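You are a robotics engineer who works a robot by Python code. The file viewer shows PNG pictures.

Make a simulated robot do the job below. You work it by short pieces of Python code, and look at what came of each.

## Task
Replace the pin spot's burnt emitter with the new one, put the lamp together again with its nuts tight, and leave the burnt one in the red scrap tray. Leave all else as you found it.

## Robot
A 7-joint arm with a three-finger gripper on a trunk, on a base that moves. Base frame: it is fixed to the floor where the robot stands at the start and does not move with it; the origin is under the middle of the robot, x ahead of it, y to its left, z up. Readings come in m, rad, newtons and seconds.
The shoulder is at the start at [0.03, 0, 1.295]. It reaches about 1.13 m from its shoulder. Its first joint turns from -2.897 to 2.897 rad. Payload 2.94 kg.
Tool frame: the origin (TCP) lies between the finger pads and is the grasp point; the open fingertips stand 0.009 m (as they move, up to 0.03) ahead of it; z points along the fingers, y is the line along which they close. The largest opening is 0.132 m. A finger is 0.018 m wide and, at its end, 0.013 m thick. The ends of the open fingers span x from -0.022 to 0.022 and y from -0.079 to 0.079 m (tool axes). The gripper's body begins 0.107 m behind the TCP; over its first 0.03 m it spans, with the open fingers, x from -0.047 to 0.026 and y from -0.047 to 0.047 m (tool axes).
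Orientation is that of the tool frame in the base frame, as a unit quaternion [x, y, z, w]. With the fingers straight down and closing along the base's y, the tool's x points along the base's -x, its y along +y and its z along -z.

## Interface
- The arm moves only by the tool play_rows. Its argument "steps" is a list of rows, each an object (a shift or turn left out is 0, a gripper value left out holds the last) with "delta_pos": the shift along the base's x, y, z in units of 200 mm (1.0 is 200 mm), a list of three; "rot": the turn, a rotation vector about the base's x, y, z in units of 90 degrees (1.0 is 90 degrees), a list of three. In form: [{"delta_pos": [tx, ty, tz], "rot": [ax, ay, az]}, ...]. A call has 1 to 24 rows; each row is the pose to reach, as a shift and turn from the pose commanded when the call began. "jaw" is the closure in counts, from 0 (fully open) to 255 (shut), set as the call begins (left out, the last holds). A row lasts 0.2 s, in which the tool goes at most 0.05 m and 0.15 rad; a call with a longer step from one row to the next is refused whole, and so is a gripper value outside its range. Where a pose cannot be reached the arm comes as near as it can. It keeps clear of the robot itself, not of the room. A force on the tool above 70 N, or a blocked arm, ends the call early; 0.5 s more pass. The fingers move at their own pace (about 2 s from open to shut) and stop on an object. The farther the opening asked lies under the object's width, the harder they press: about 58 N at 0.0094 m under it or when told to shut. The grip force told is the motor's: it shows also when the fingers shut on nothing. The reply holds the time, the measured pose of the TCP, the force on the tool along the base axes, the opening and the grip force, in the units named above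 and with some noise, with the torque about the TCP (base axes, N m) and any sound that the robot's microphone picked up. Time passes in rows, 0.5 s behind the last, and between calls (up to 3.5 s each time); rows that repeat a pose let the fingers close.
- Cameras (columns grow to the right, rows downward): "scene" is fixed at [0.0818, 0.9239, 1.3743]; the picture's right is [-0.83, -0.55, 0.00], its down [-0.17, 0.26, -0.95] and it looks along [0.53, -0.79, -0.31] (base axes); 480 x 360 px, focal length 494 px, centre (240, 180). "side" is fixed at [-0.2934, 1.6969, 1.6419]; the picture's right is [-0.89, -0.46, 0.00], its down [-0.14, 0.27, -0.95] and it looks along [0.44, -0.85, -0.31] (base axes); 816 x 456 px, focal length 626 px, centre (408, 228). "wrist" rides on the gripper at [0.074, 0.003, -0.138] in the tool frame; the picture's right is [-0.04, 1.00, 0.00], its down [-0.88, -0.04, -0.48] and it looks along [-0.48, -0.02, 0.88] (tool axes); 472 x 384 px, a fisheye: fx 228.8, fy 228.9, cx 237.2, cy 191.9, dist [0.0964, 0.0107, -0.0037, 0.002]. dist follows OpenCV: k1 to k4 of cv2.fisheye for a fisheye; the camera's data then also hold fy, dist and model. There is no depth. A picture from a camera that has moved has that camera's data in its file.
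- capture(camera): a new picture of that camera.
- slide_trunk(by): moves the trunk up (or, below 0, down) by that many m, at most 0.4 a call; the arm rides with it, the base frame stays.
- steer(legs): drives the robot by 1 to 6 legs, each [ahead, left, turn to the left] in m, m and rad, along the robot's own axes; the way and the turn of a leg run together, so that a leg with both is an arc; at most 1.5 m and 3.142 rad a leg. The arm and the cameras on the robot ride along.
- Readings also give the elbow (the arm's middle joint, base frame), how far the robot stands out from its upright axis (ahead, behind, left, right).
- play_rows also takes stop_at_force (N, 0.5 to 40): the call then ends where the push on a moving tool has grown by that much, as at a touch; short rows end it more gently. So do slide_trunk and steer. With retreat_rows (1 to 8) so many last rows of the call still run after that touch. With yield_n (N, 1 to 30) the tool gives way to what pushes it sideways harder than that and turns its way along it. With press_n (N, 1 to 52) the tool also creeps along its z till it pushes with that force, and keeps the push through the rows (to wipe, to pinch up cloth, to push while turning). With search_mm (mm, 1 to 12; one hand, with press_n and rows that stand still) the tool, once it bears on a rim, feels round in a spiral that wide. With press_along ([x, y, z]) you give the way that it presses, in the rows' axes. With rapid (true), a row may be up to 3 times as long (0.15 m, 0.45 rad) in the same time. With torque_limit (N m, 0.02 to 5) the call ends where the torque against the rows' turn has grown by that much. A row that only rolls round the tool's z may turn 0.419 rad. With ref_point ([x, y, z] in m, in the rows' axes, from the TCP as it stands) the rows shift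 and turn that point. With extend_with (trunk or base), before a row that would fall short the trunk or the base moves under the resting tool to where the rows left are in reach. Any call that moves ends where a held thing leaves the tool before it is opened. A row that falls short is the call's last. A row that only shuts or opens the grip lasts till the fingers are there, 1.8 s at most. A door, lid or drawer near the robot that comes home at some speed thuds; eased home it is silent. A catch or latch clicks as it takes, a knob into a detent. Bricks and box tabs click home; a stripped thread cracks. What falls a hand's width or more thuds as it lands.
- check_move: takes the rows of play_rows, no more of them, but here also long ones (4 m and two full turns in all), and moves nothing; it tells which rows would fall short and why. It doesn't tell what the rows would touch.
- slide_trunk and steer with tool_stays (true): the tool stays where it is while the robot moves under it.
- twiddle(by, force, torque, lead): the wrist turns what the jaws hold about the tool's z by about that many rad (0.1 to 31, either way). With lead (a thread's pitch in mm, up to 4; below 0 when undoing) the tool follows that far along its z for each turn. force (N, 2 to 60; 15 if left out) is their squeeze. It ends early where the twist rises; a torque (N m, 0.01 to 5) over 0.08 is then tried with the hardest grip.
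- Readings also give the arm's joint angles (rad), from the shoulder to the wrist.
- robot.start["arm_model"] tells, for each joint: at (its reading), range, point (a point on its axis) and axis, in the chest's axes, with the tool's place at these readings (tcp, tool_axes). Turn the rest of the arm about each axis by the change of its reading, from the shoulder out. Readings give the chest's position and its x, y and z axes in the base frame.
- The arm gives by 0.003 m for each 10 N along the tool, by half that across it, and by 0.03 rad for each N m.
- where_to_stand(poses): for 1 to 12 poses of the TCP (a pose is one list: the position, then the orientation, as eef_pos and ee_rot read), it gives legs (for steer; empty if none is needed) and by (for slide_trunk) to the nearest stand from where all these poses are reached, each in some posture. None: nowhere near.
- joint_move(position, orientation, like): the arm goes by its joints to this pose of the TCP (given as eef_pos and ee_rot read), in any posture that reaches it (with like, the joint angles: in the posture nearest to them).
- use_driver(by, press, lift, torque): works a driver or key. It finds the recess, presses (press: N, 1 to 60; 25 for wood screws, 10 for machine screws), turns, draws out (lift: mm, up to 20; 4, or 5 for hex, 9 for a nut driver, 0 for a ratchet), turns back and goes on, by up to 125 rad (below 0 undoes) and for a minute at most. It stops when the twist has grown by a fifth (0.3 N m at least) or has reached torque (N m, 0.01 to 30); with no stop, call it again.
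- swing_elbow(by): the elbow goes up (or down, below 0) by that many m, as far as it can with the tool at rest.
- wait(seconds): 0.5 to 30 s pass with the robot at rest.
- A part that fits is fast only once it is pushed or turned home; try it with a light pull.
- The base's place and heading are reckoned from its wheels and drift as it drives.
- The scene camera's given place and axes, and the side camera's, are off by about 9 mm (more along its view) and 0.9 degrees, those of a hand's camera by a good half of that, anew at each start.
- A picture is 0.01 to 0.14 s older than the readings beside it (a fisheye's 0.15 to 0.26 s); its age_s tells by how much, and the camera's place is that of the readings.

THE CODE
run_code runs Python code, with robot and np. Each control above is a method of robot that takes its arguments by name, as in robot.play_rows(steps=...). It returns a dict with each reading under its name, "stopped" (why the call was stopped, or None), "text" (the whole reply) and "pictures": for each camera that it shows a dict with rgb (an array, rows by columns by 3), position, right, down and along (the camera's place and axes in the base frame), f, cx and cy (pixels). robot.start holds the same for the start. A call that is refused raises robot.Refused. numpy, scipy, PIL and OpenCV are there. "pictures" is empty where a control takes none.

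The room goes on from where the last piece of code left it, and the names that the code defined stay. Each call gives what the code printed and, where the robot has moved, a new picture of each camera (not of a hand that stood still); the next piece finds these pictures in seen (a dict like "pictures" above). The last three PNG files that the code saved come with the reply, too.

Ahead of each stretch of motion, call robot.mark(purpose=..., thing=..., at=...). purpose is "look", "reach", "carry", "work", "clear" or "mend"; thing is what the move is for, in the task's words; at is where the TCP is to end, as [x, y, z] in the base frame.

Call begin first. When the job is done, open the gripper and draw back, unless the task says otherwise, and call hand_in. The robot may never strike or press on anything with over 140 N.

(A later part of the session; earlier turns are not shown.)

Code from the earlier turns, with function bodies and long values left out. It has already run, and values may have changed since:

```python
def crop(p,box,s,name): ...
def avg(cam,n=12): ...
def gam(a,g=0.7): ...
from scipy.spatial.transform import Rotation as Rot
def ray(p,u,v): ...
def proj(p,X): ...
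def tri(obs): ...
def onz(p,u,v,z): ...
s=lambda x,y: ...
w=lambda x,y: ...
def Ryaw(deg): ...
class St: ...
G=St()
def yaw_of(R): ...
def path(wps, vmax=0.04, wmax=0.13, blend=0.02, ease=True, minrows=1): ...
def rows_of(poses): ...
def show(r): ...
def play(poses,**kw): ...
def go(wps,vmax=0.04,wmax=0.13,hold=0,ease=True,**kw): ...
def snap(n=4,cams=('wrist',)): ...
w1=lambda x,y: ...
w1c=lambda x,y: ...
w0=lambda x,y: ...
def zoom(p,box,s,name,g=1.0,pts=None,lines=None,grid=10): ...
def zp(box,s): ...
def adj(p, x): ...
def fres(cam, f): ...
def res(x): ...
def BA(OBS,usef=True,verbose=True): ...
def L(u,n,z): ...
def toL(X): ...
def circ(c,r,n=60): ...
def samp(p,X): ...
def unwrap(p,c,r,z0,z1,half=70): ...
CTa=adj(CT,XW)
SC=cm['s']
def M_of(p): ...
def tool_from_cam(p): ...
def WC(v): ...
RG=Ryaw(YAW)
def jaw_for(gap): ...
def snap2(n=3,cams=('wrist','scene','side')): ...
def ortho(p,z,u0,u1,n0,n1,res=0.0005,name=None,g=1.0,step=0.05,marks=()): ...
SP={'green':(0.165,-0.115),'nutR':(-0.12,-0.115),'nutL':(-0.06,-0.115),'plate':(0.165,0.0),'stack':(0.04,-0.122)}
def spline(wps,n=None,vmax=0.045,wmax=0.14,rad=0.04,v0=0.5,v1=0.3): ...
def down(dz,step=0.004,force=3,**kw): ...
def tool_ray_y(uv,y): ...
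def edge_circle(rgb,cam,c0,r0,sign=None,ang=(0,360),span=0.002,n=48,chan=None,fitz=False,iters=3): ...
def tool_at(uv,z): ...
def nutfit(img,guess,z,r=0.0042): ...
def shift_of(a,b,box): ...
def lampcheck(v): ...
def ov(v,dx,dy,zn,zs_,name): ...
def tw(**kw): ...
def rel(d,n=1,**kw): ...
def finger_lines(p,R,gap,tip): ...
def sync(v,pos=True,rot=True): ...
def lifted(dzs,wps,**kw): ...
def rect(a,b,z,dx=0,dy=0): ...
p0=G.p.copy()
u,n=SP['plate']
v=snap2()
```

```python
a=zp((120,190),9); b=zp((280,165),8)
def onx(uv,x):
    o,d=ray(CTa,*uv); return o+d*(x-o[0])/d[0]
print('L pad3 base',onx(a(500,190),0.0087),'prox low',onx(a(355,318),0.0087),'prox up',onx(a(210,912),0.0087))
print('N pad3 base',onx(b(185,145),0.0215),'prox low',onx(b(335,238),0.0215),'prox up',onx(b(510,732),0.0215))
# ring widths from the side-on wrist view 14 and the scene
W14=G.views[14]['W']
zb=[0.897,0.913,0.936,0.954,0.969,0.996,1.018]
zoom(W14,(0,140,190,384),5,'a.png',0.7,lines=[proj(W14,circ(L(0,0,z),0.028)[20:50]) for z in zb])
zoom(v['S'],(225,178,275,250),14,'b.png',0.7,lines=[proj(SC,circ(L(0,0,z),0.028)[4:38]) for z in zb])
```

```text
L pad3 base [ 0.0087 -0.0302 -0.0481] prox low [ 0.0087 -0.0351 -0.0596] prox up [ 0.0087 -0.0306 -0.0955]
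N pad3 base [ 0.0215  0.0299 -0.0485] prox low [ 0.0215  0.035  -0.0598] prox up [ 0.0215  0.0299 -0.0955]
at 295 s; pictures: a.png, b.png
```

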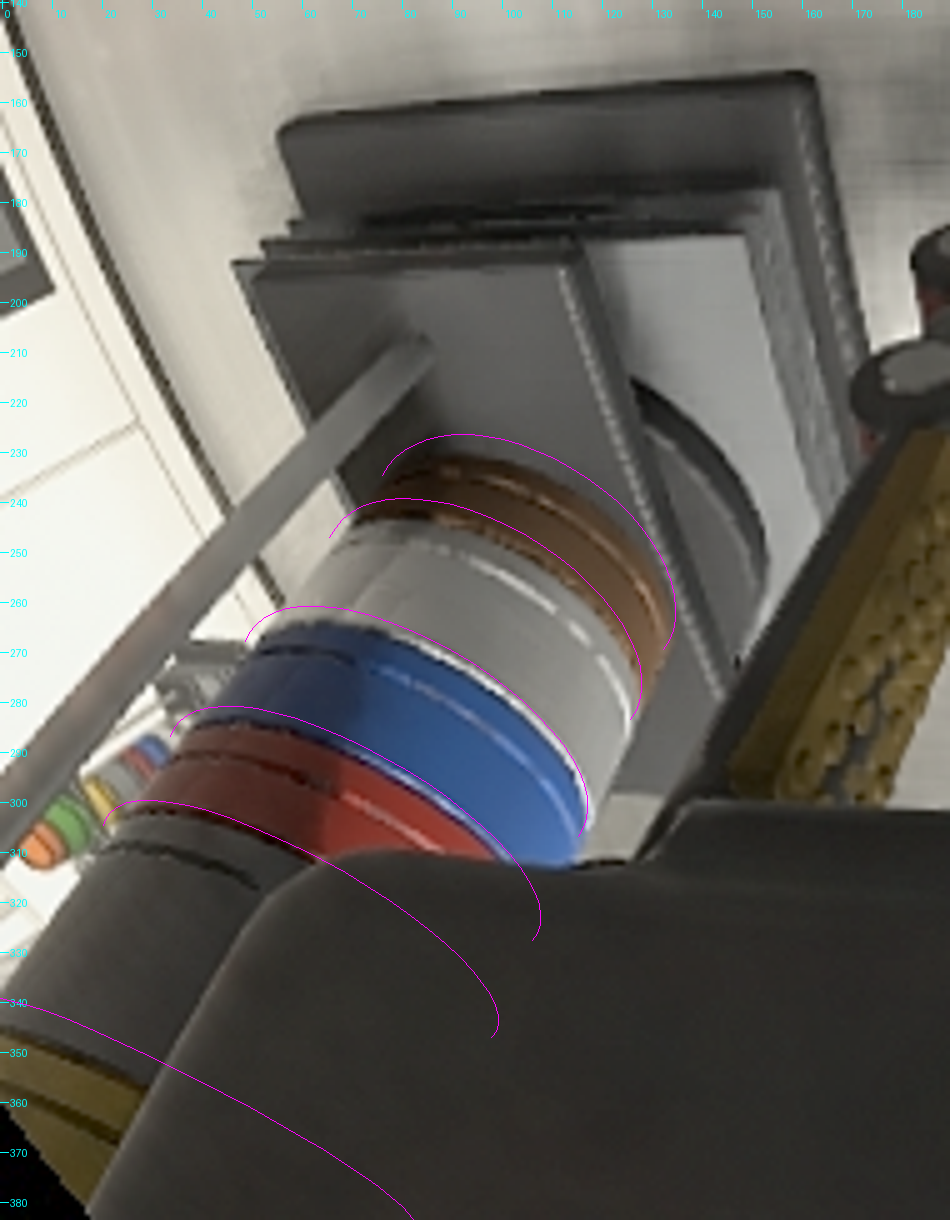

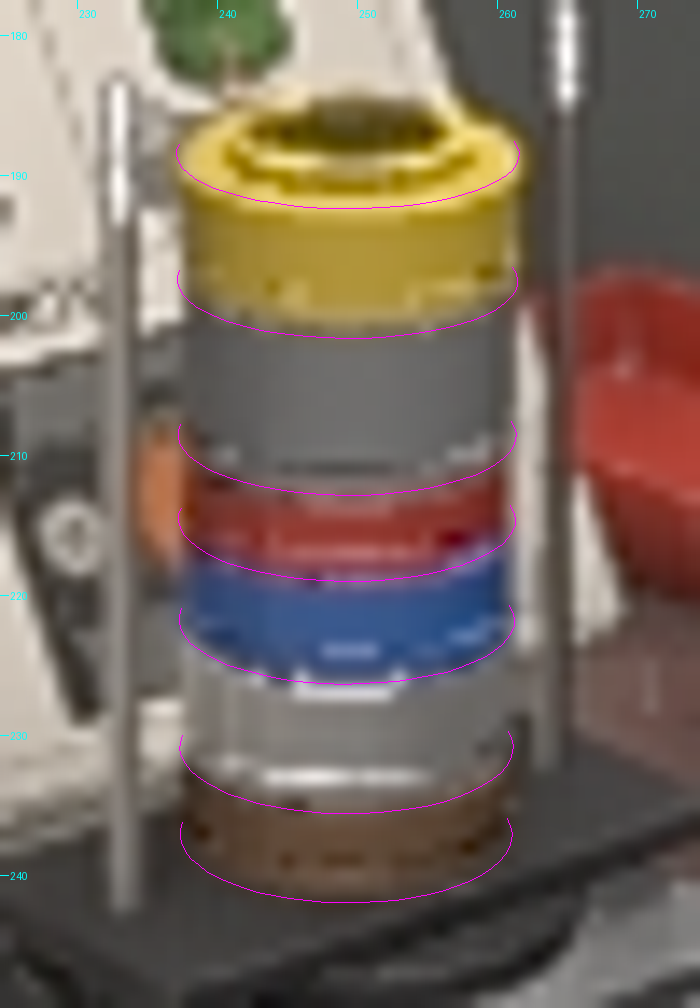

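```python
G.put['plate']=G.p.copy()
u,n=SP['plate']
robot.mark(purpose='clear',thing='top plate',at=(G.p+[0,0,0.04]).tolist())
r=play([(G.p,G.R)],jaw=jaw_for(0.076))
tgt=L(-0.0008,-0.0006,0.9495)
robot.mark(purpose='reach',thing='stack of rings over the emitter',at=tgt.tolist())
mid=L(-0.0008,-0.0006,1.065)
ps=spline([(L(u,n,1.10),RG),(L(-0.0008,-0.0006,1.105),RG),(mid,RG)],v0=0.3,v1=0.3,rad=0.05)
ps+=[(np.r_[mid[:2],z],RG) for z in (1.05,1.028,1.005,0.982,0.964,0.954,0.9495,0.9495)]
print(len(ps)); r=play(ps)
v=snap2()
Ls=[circ([0,0,G.p[2]-z],0.028) for z in (0.897,1.018)]
zoom(v['W'],(110,60,370,320),4,'a.png',0.6,lines=[proj(CTa,l) for l in Ls]); zoom(v['S'],(205,160,295,260),10,'b.png',0.6)
```

```text
t 295.6 p [0.7172, 0.1744, 0.8789] cmd [0.7185 0.1745 0.879 ] yaw -107.41 z [-0.0009 -0.0056 -1.    ] F [0.0, 0.4, 0.5] T [0.0, 0.0, 0.01] gap 0.0755 gf 0.9 | stop: None
   mean force [0.18, -0.24, 0.27]
   joints allow a turn about the tool's z of [0.873, -5.061]
19
t 299.5 p [0.6665, 0.0149, 0.9504] cmd [0.6682 0.0165 0.9495] yaw -107.41 z [-0.002 -0.004 -1.   ] F [0.6, -0.1, 0.6] T [-0.01, 0.0, 0.03] gap 0.0752 gf 0.0 | stop: None
   joints allow a turn about the tool's z of [1.047, -4.887]
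view 24
tool by cam [-0.0011  0.0001  0.9496] cmd [-0.0008 -0.0006  0.9495] read [-0.0028 -0.0018  0.9504] yaw -107.32 [-0.0038 -0.0047 -1.    ]
at 299 s; pictures: scene, wrist, side, a.png, b.png
```

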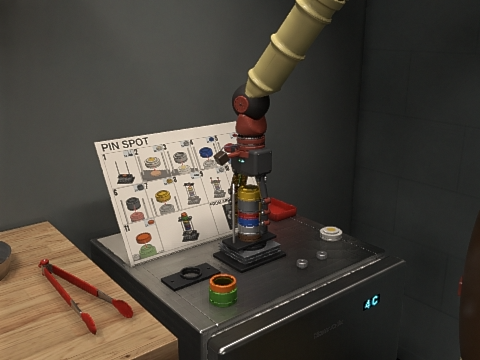

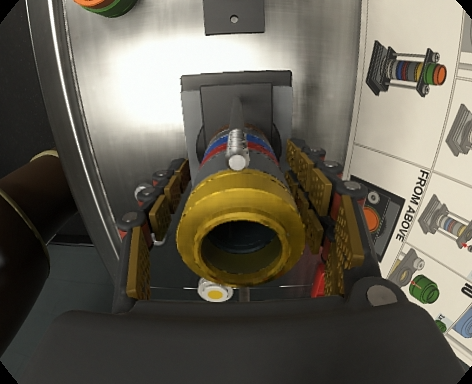

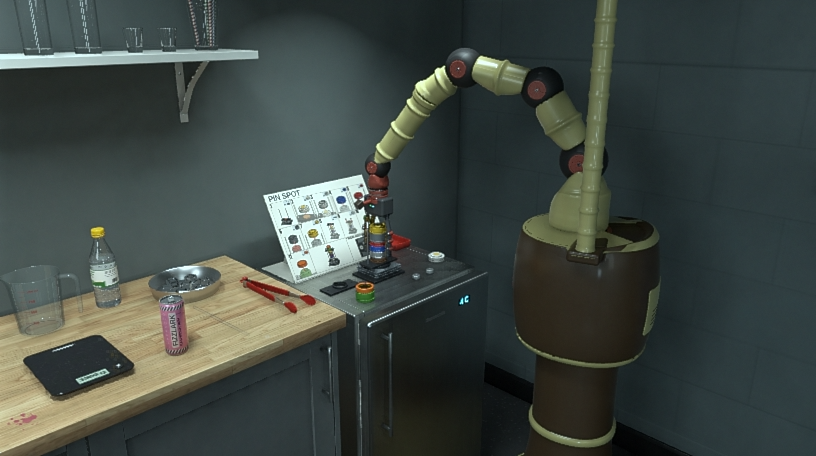

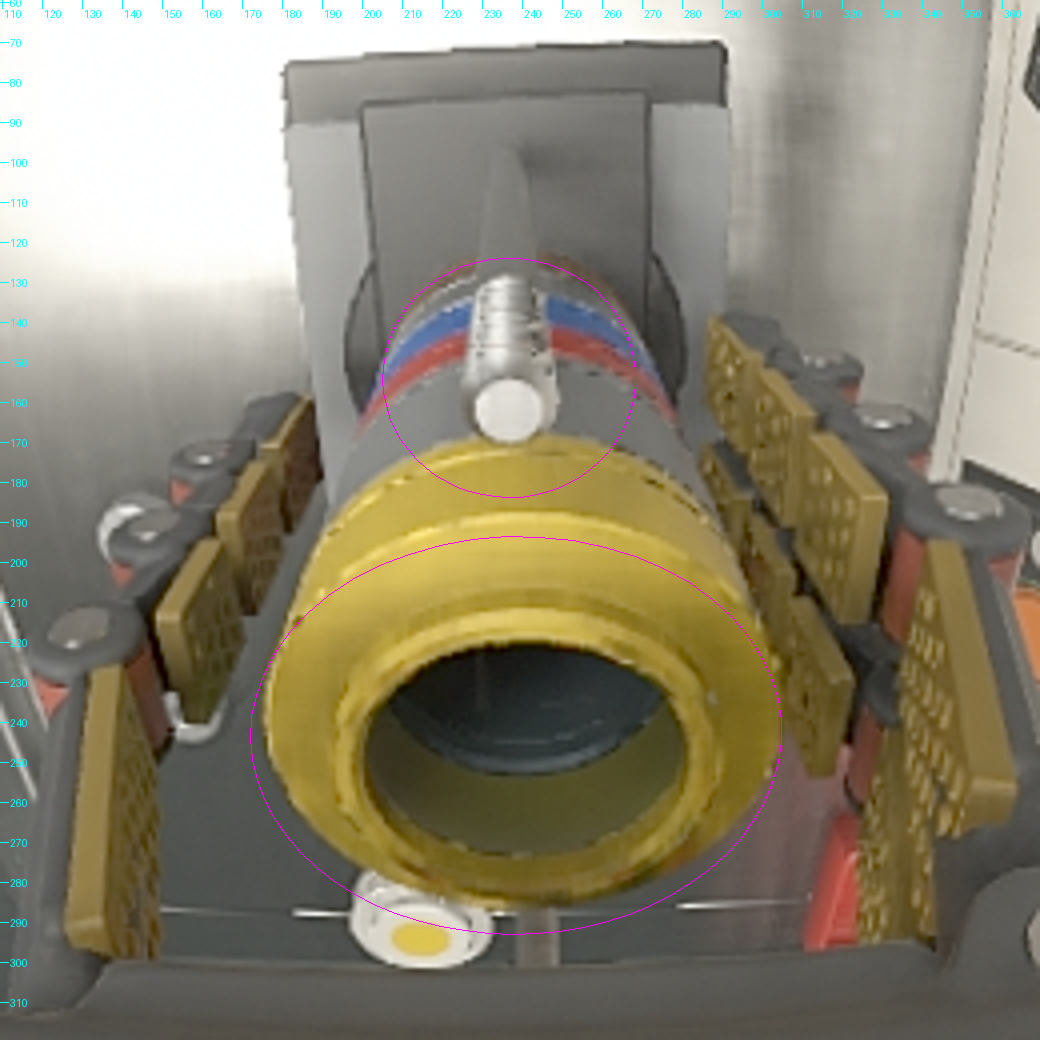

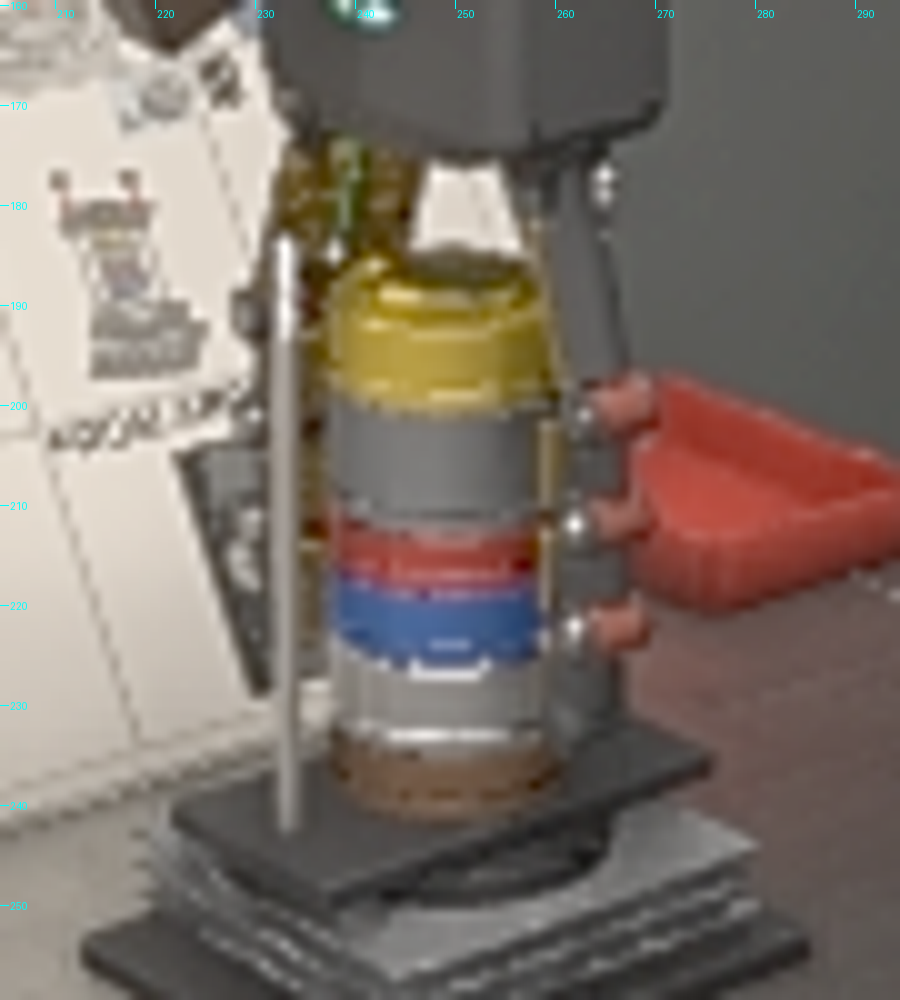

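```python
img=v['wrist']['rgb']; yel=lambda a:(a[...,0]+a[...,1])/2-a[...,2]
for z in (-0.064,-0.066,-0.068):
    print(edge_circle(img,CTa,[0.001,0.001,z],0.0275,sign=-1,ang=(100,260),chan=yel), edge_circle(img,CTa,[0.001,0.001,z-0.004],0.016,sign=1,ang=(-80,80),chan=yel))
# rod top
zz=zp((110,60),4); o,d=ray(CTa,*zz(509,411)); 
for z in (-0.087,-0.089,-0.091): print(o+d*(z-o[2])/d[2])
o,d=ray(CTa,*zz(503,160)); print('rod foot',o+d*(0.0525-o[2])/d[2])
for uv in ((362,102),(650,90)):
    o,d=ray(CTa,*zz(*uv)); print('low plate corner',o+d*(0.0525-o[2])/d[2])
```

```text
(array([-0.0001,  0.0011, -0.064 ]), np.float64(0.02856187999099265), np.float64(0.00011533013575146073), 48) (array([-0.0013,  0.0008, -0.068 ]), np.float64(0.017703077608473), np.float64(0.0001010560734441869), 48)
(array([ 0.0017,  0.0011, -0.066 ]), np.float64(0.02781260386566291), np.float64(0.00011629542215932204), 48) (array([ 0.0006,  0.0008, -0.07  ]), np.float64(0.01721330513150751), np.float64(9.743297199537107e-05), 48)
(array([ 0.0035,  0.0011, -0.068 ]), np.float64(0.027054121260549922), np.float64(0.00011359656247287263), 48) (array([ 0.0025,  0.0008, -0.072 ]), np.float64(0.01672554696581044), np.float64(9.623494657343482e-05), 48)
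[ 0.0469  0.0008 -0.087 ]
[ 0.0477  0.0008 -0.089 ]
[ 0.0485  0.0009 -0.091 ]
rod foot [0.0484 0.0005 0.0525]
low plate corner [ 0.0615 -0.0271  0.0525]
low plate corner [0.0617 0.0303 0.0525]
at 299 s; pictures: none, as the robot has not moved
```

```python
def tilt_fix(zx,zy):
    # the tool's measured z leans by (zx,zy): fold that into the tracked pose
    G.R=Rot.from_rotvec([zy,-zx,0])*G.R
print(Rot.from_rotvec([-0.004,0.002,0]).apply([0,0,-1]))
tilt_fix(-0.002,-0.0035)
tgt=L(0.0,0.0001,0.9492)
robot.mark(purpose='reach',thing='stack of rings over the emitter',at=tgt.tolist())
r=play([(tgt,RG)]*5,jaw=jaw_for(0.0485))
v=snap2()
zoom(v['W'],(110,60,370,320),4,'a.png',0.6); zoom(v['S'],(205,160,295,260),10,'b.png',0.6)
```

```text
[-0.002 -0.004 -1.   ]
t 300.5 p [0.6681, 0.0156, 0.9491] cmd [0.6691 0.017  0.9492] yaw -107.50 z [ 0.  0. -1.] F [0.6, 0.4, -0.6] T [0.0, 0.03, 0.0] gap 0.0549 gf 33.6 | stop: None
   mean force [0.74, 0.07, 0.13]
   joints allow a turn about the tool's z of [1.047, -4.887]
view 25
tool by cam [-0.0003  0.0008  0.9493] cmd [0.     0.0001 0.9492] read [-0.0017 -0.0004  0.9491] yaw -107.26 [ 0.0016  0.0003 -1.    ]
at 301 s; pictures: scene, wrist, side, a.png, b.png
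```

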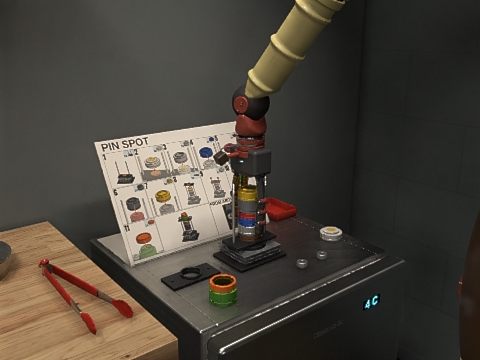

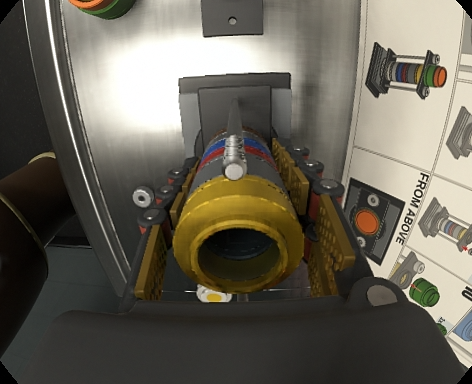

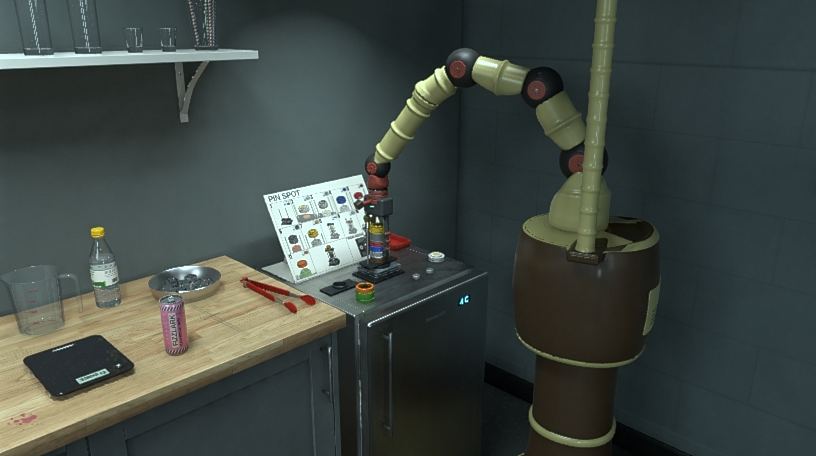

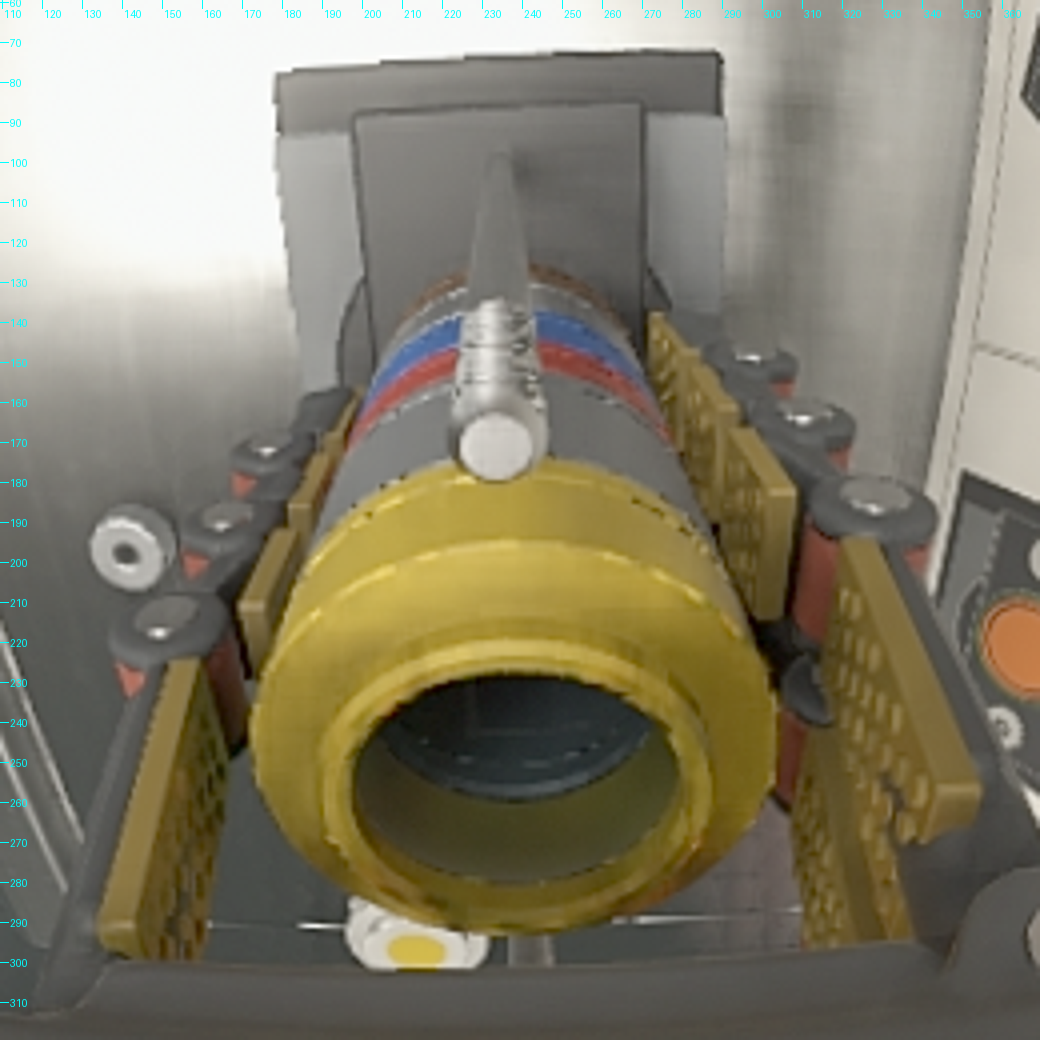

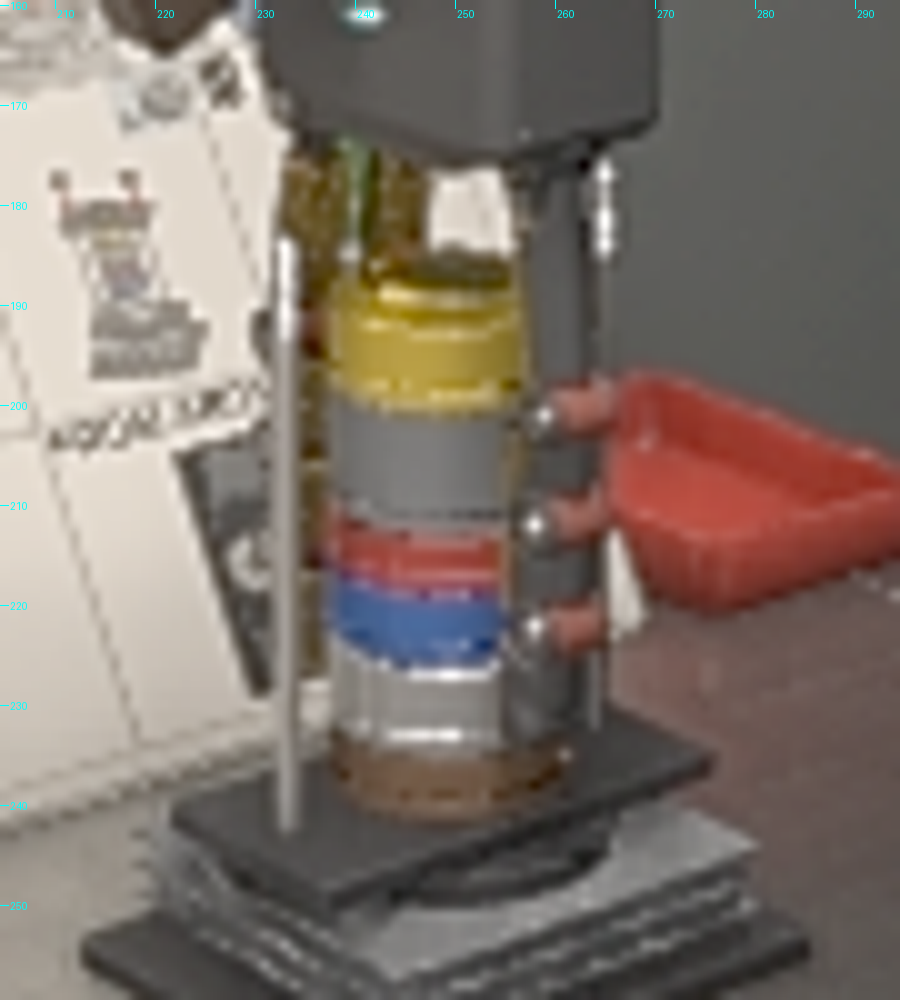

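```python
G.pick['stack']=G.p.copy(); G.vstack=v
u,n=SP['stack']
robot.mark(purpose='carry',thing='stack of rings',at=L(u,n,0.883).tolist())
p0=G.p.copy()
r=play([(p0+[0,0,dz],RG) for dz in (0.002,0.006,0.011,0.015,0.017)],stop_at_force=20)
v=snap2()
zoom(v['W'],(110,60,370,320),4,'a.png',0.6); zoom(v['S'],(205,160,295,260),10,'b.png',0.6);zoom(v['D'],(350,200,415,280),12,'c.png',0.6)
```

```text
t 301.9 p [0.6668, 0.016, 0.9683] cmd [0.6691 0.017  0.9662] yaw -107.50 z [ 0.0028 -0.0004 -1.    ] F [0.8, -0.4, -4.0] T [0.01, -0.03, 0.0] gap 0.0549 gf 33.1 | stop: None
   joints allow a turn about the tool's z of [1.047, -4.887]
view 26
tool by cam [-0.0016 -0.0015  0.9678] cmd [0.     0.0001 0.9662] read [-0.0017 -0.0018  0.9683] yaw -107.29 [ 0.0021  0.0001 -1.    ]
at 302 s; pictures: scene, wrist, side, a.png, b.png, c.png
```

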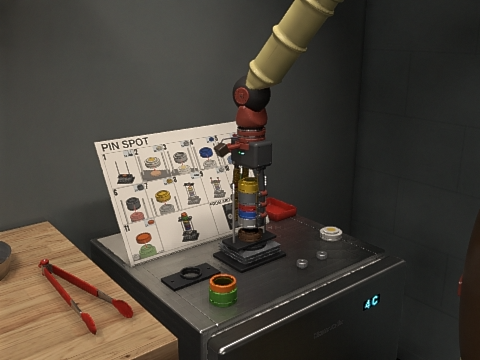

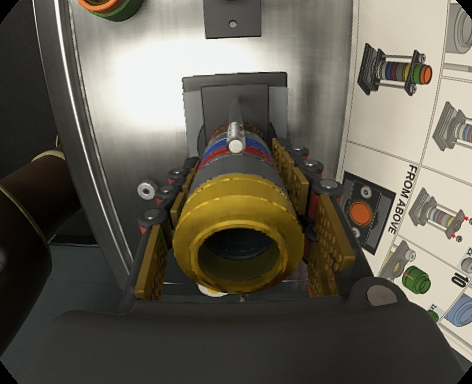

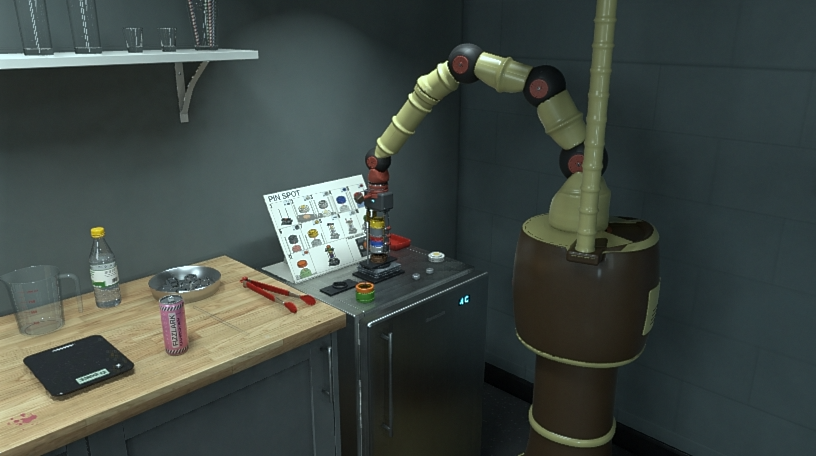

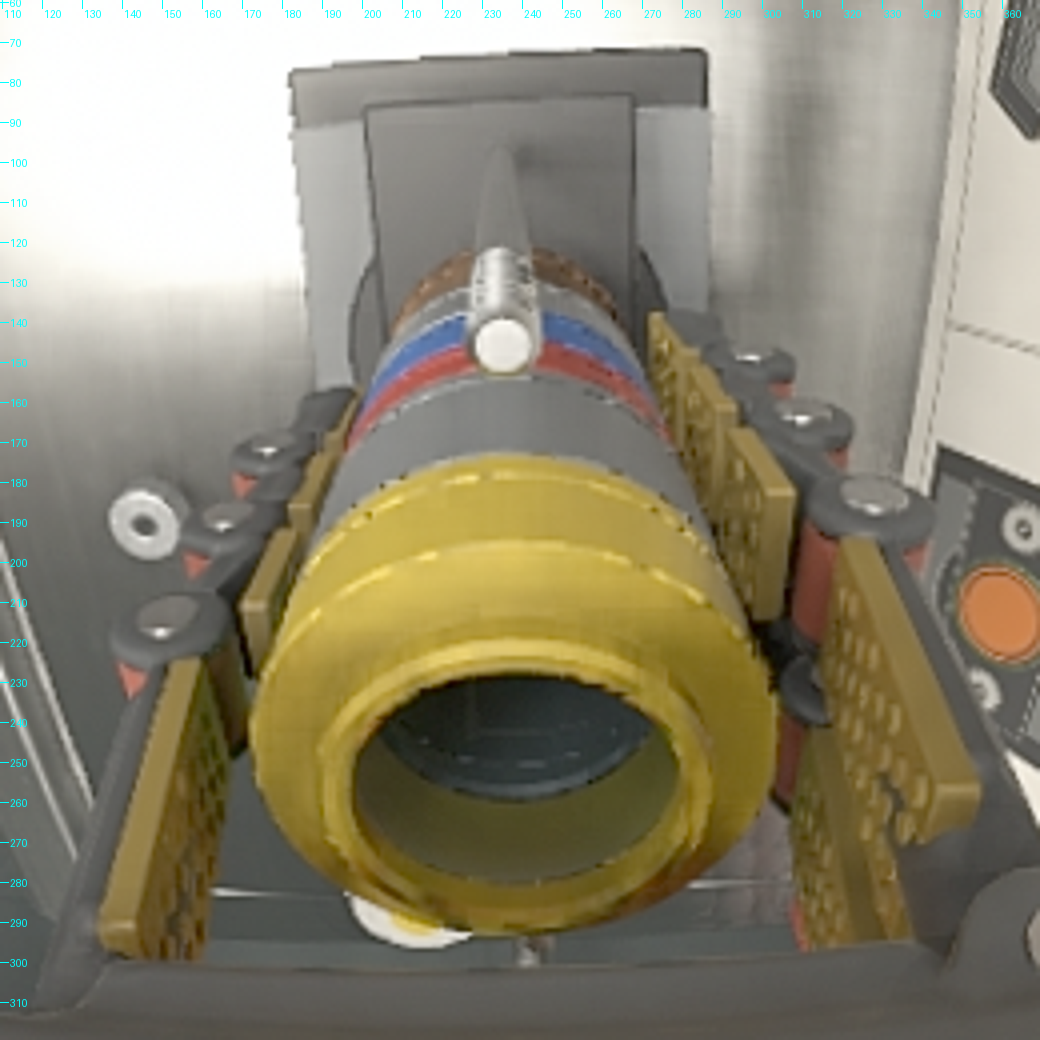

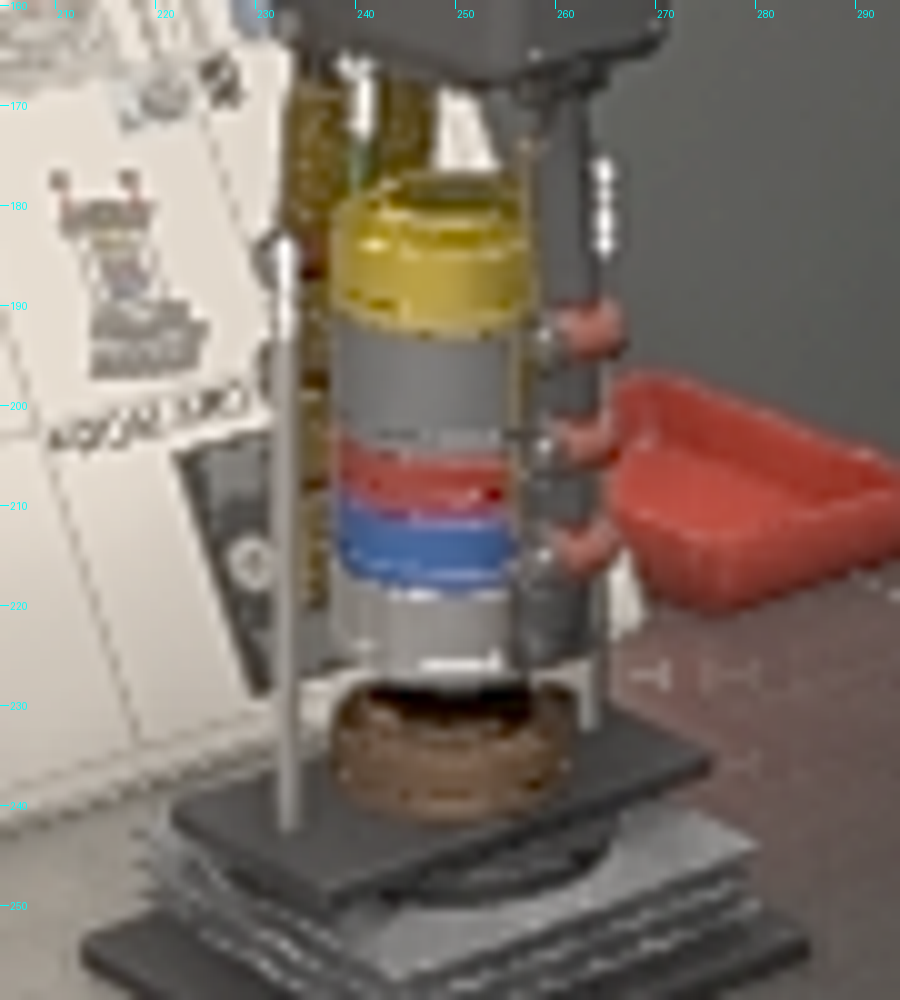

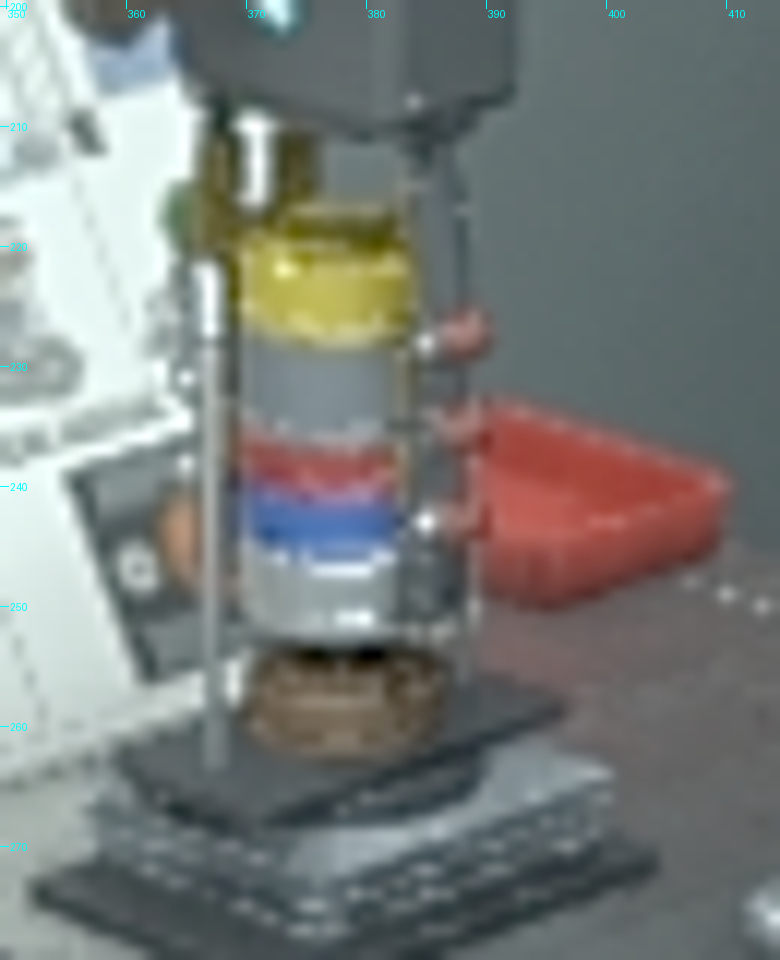

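```python
u,n=SP['stack']
r=play(spline([(L(0,-0.075,0.972),RG),(L(u,n,0.965),RG),(L(u,n,0.891),RG)],vmax=0.028,v0=0.3,v1=0.2,rad=0.03))
r=down(0.016,force=4)
v=snap2()
zoom(v['W'],(110,60,472,384),3,'a.png',0.6); zoom(v['S'],(205,170,325,310),7,'b.png',0.6)
```

```text
t 304.3 p [0.5638, 0.0904, 0.892] cmd [0.5647 0.0918 0.891 ] yaw -107.50 z [ 0.0004  0.0028 -1.    ] F [0.4, -0.2, -4.7] T [-0.01, -0.03, 0.02] gap 0.0549 gf 33.6 | stop: None
   joints allow a turn about the tool's z of [0.873, -4.887]
t 305.7 p [0.5637, 0.0901, 0.8844] cmd [0.5637 0.0901 0.8844] yaw -107.50 z [ 0.0004  0.0028 -1.    ] F [0.4, -0.3, -4.2] T [-0.02, 0.0, 0.02] gap 0.0549 gf 32.8 | stop: stopped in row 4: the force on the tool changed by as much as was asked; the commanded pose now lies on the row's line, as far along as the tool got
   joints allow a turn about the tool's z of [0.873, -5.061]
   stopped in row 4 the force on the tool changed by as much as was asked; the commanded pose now lies on the row's line, as far along as the tool got
view 27
tool by cam [ 0.0393 -0.1232  0.883 ] cmd [ 0.04   -0.122   0.8844] read [ 0.0381 -0.1224  0.8844] yaw -107.32 [-0.0036 -0.0001 -1.    ]
at 306 s; pictures: scene, wrist, side, a.png, b.png
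```

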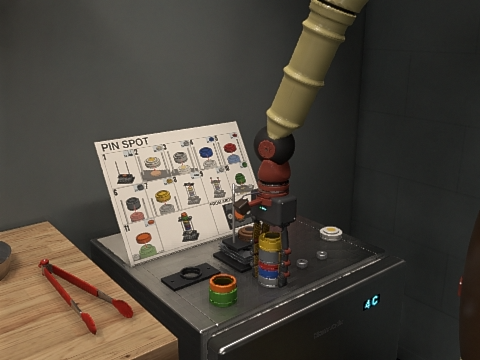

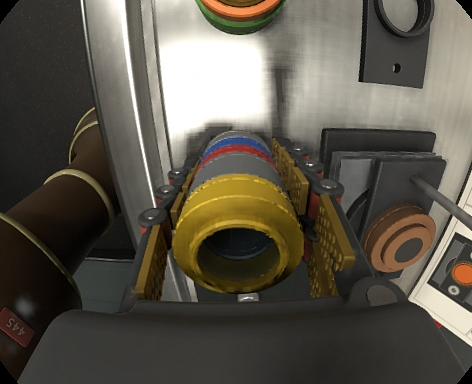

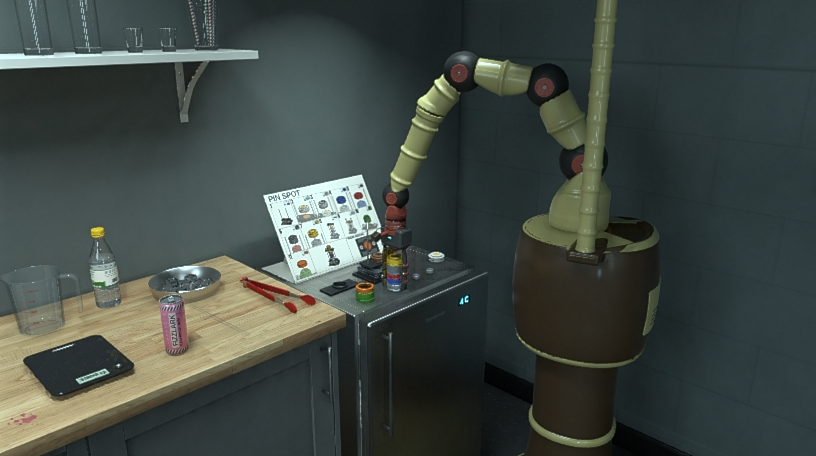

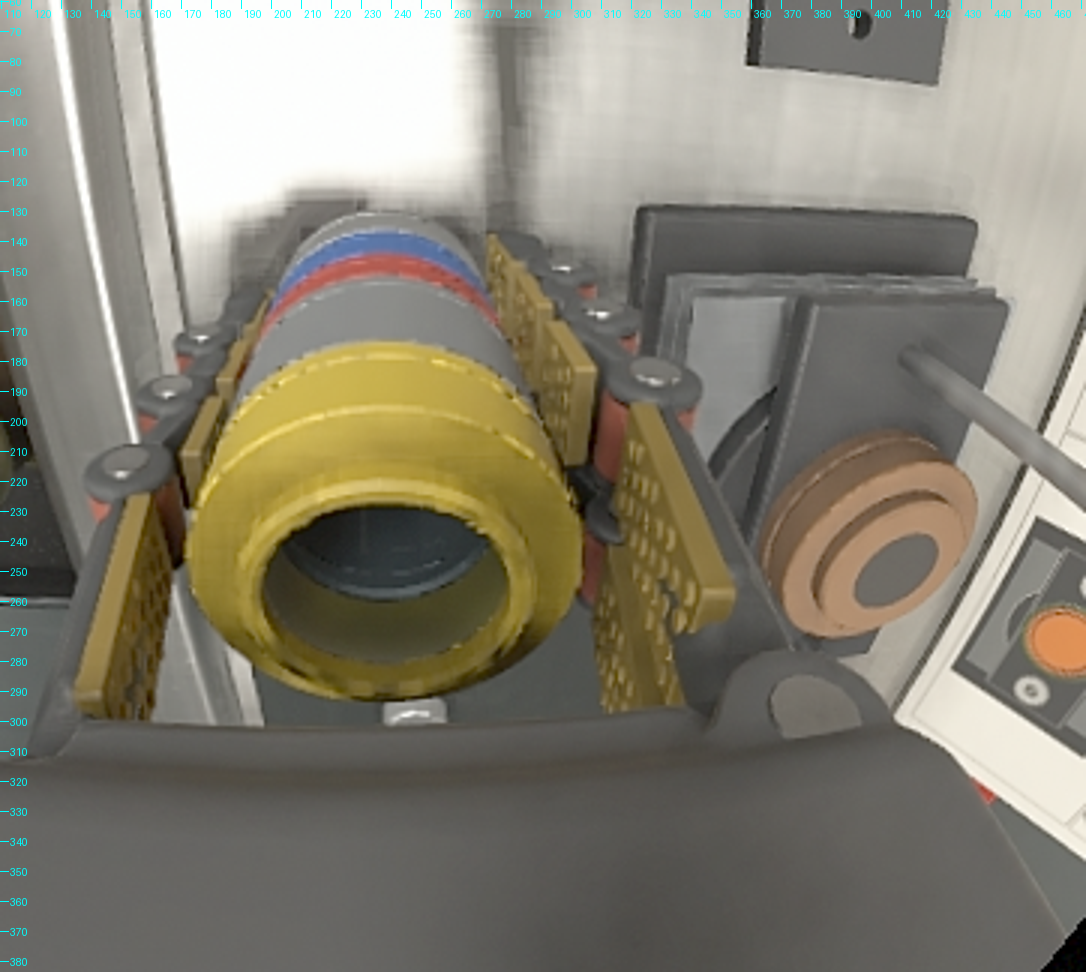

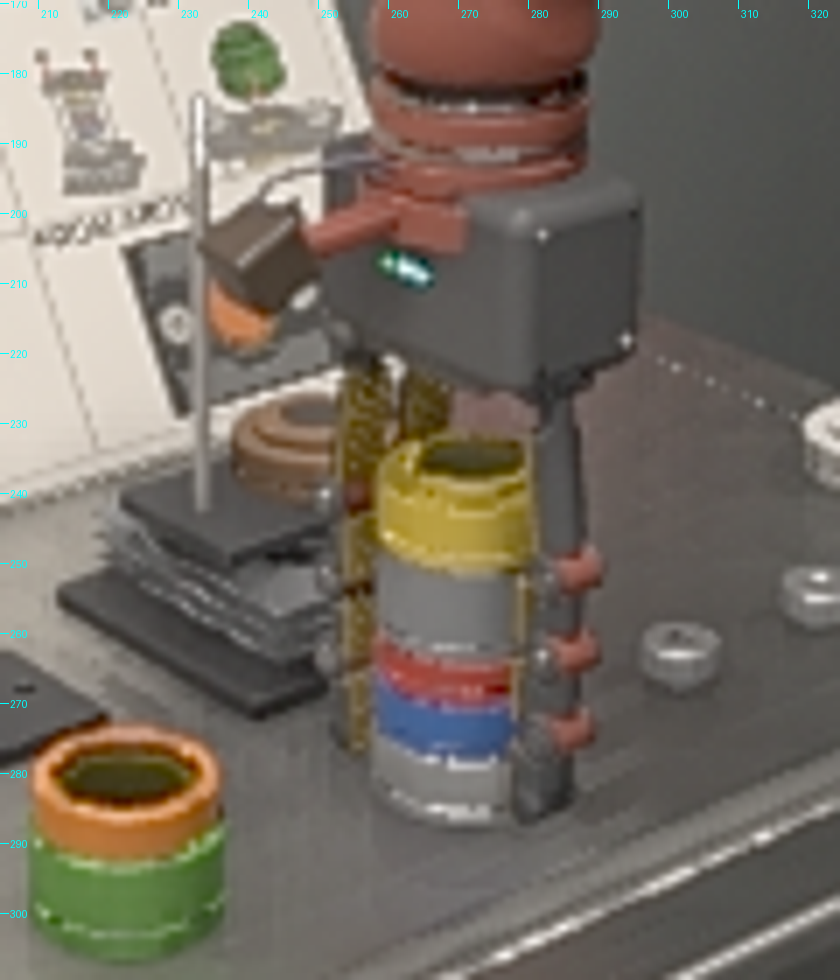

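```python
u,n=SP['stack']
robot.mark(purpose='clear',thing='stack of rings',at=L(u,n,1.0).tolist())
p1=G.p+[0,0,-0.001]
r=play([(p1,RG)]*3,jaw=jaw_for(0.076)); G.put['stack']=G.p.copy()
tgt=L(-0.0003,0.0001,0.9345)
ps=spline([(L(u,n,0.93),RG)],v0=0.3,v1=0.9,vmax=0.035)[:-1] if False else []
robot.mark(purpose='reach',thing='burnt emitter',at=tgt.tolist())
ps=spline([(L(u,n,1.022),RG),(L(0,-0.085,1.025),RG),(L(-0.0003,0,1.0),RG),(L(-0.0003,0.0001,0.948),RG)],v0=0.3,v1=0.25,vmax=0.035,rad=0.022)
r=play(ps)
r=down(0.0135,step=0.005,force=3)
v=snap2()
Ls=[circ([0,0,G.p[2]-z],rr) for z,rr in ((0.914,0.028),(0.919,0.019))]
zoom(v['W'],(150,70,330,250),6,'a.png',0.7,lines=[proj(CTa,l) for l in Ls]); zoom(v['S'],(205,160,295,260),10,'b.png',0.6)
```

```text
t 306.7 p [0.5631, 0.0906, 0.8833] cmd [0.5647 0.0918 0.8834] yaw -107.41 z [-0.0012  0.0016 -1.    ] F [0.2, -0.3, 0.3] T [0.02, 0.01, 0.0] gap 0.0759 gf 0.3 | stop: None
   mean force [-0.2, -0.44, 0.19]
   joints allow a turn about the tool's z of [0.873, -5.061]
t 309.6 p [0.6668, 0.0143, 0.9443] cmd [0.669  0.0168 0.948 ] yaw -107.41 z [-0.0012  0.0016 -1.    ] F [1.0, -0.3, 0.0] T [-0.02, 0.0, -0.01] gap 0.0759 gf 0.1 | stop: None
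   joints allow a turn about the tool's z of [1.047, -4.887]
t 310.6 p [0.6673, 0.0146, 0.9327] cmd [0.669  0.0168 0.9345] yaw -107.41 z [ 0.0016  0.0012 -1.    ] F [-0.7, 0.2, -0.4] T [-0.03, 0.01, 0.03] gap 0.0759 gf 0.1 | stop: None
   joints allow a turn about the tool's z of [1.047, -4.887]
view 28
tool by cam [ 0.0004 -0.0003  0.9317] cmd [-0.0003  0.0001  0.9345] read [-0.0029 -0.0009  0.9327] yaw -107.27 [ 0.0011 -0.0002 -1.    ]
at 311 s; pictures: scene, wrist, side, a.png, b.png
```

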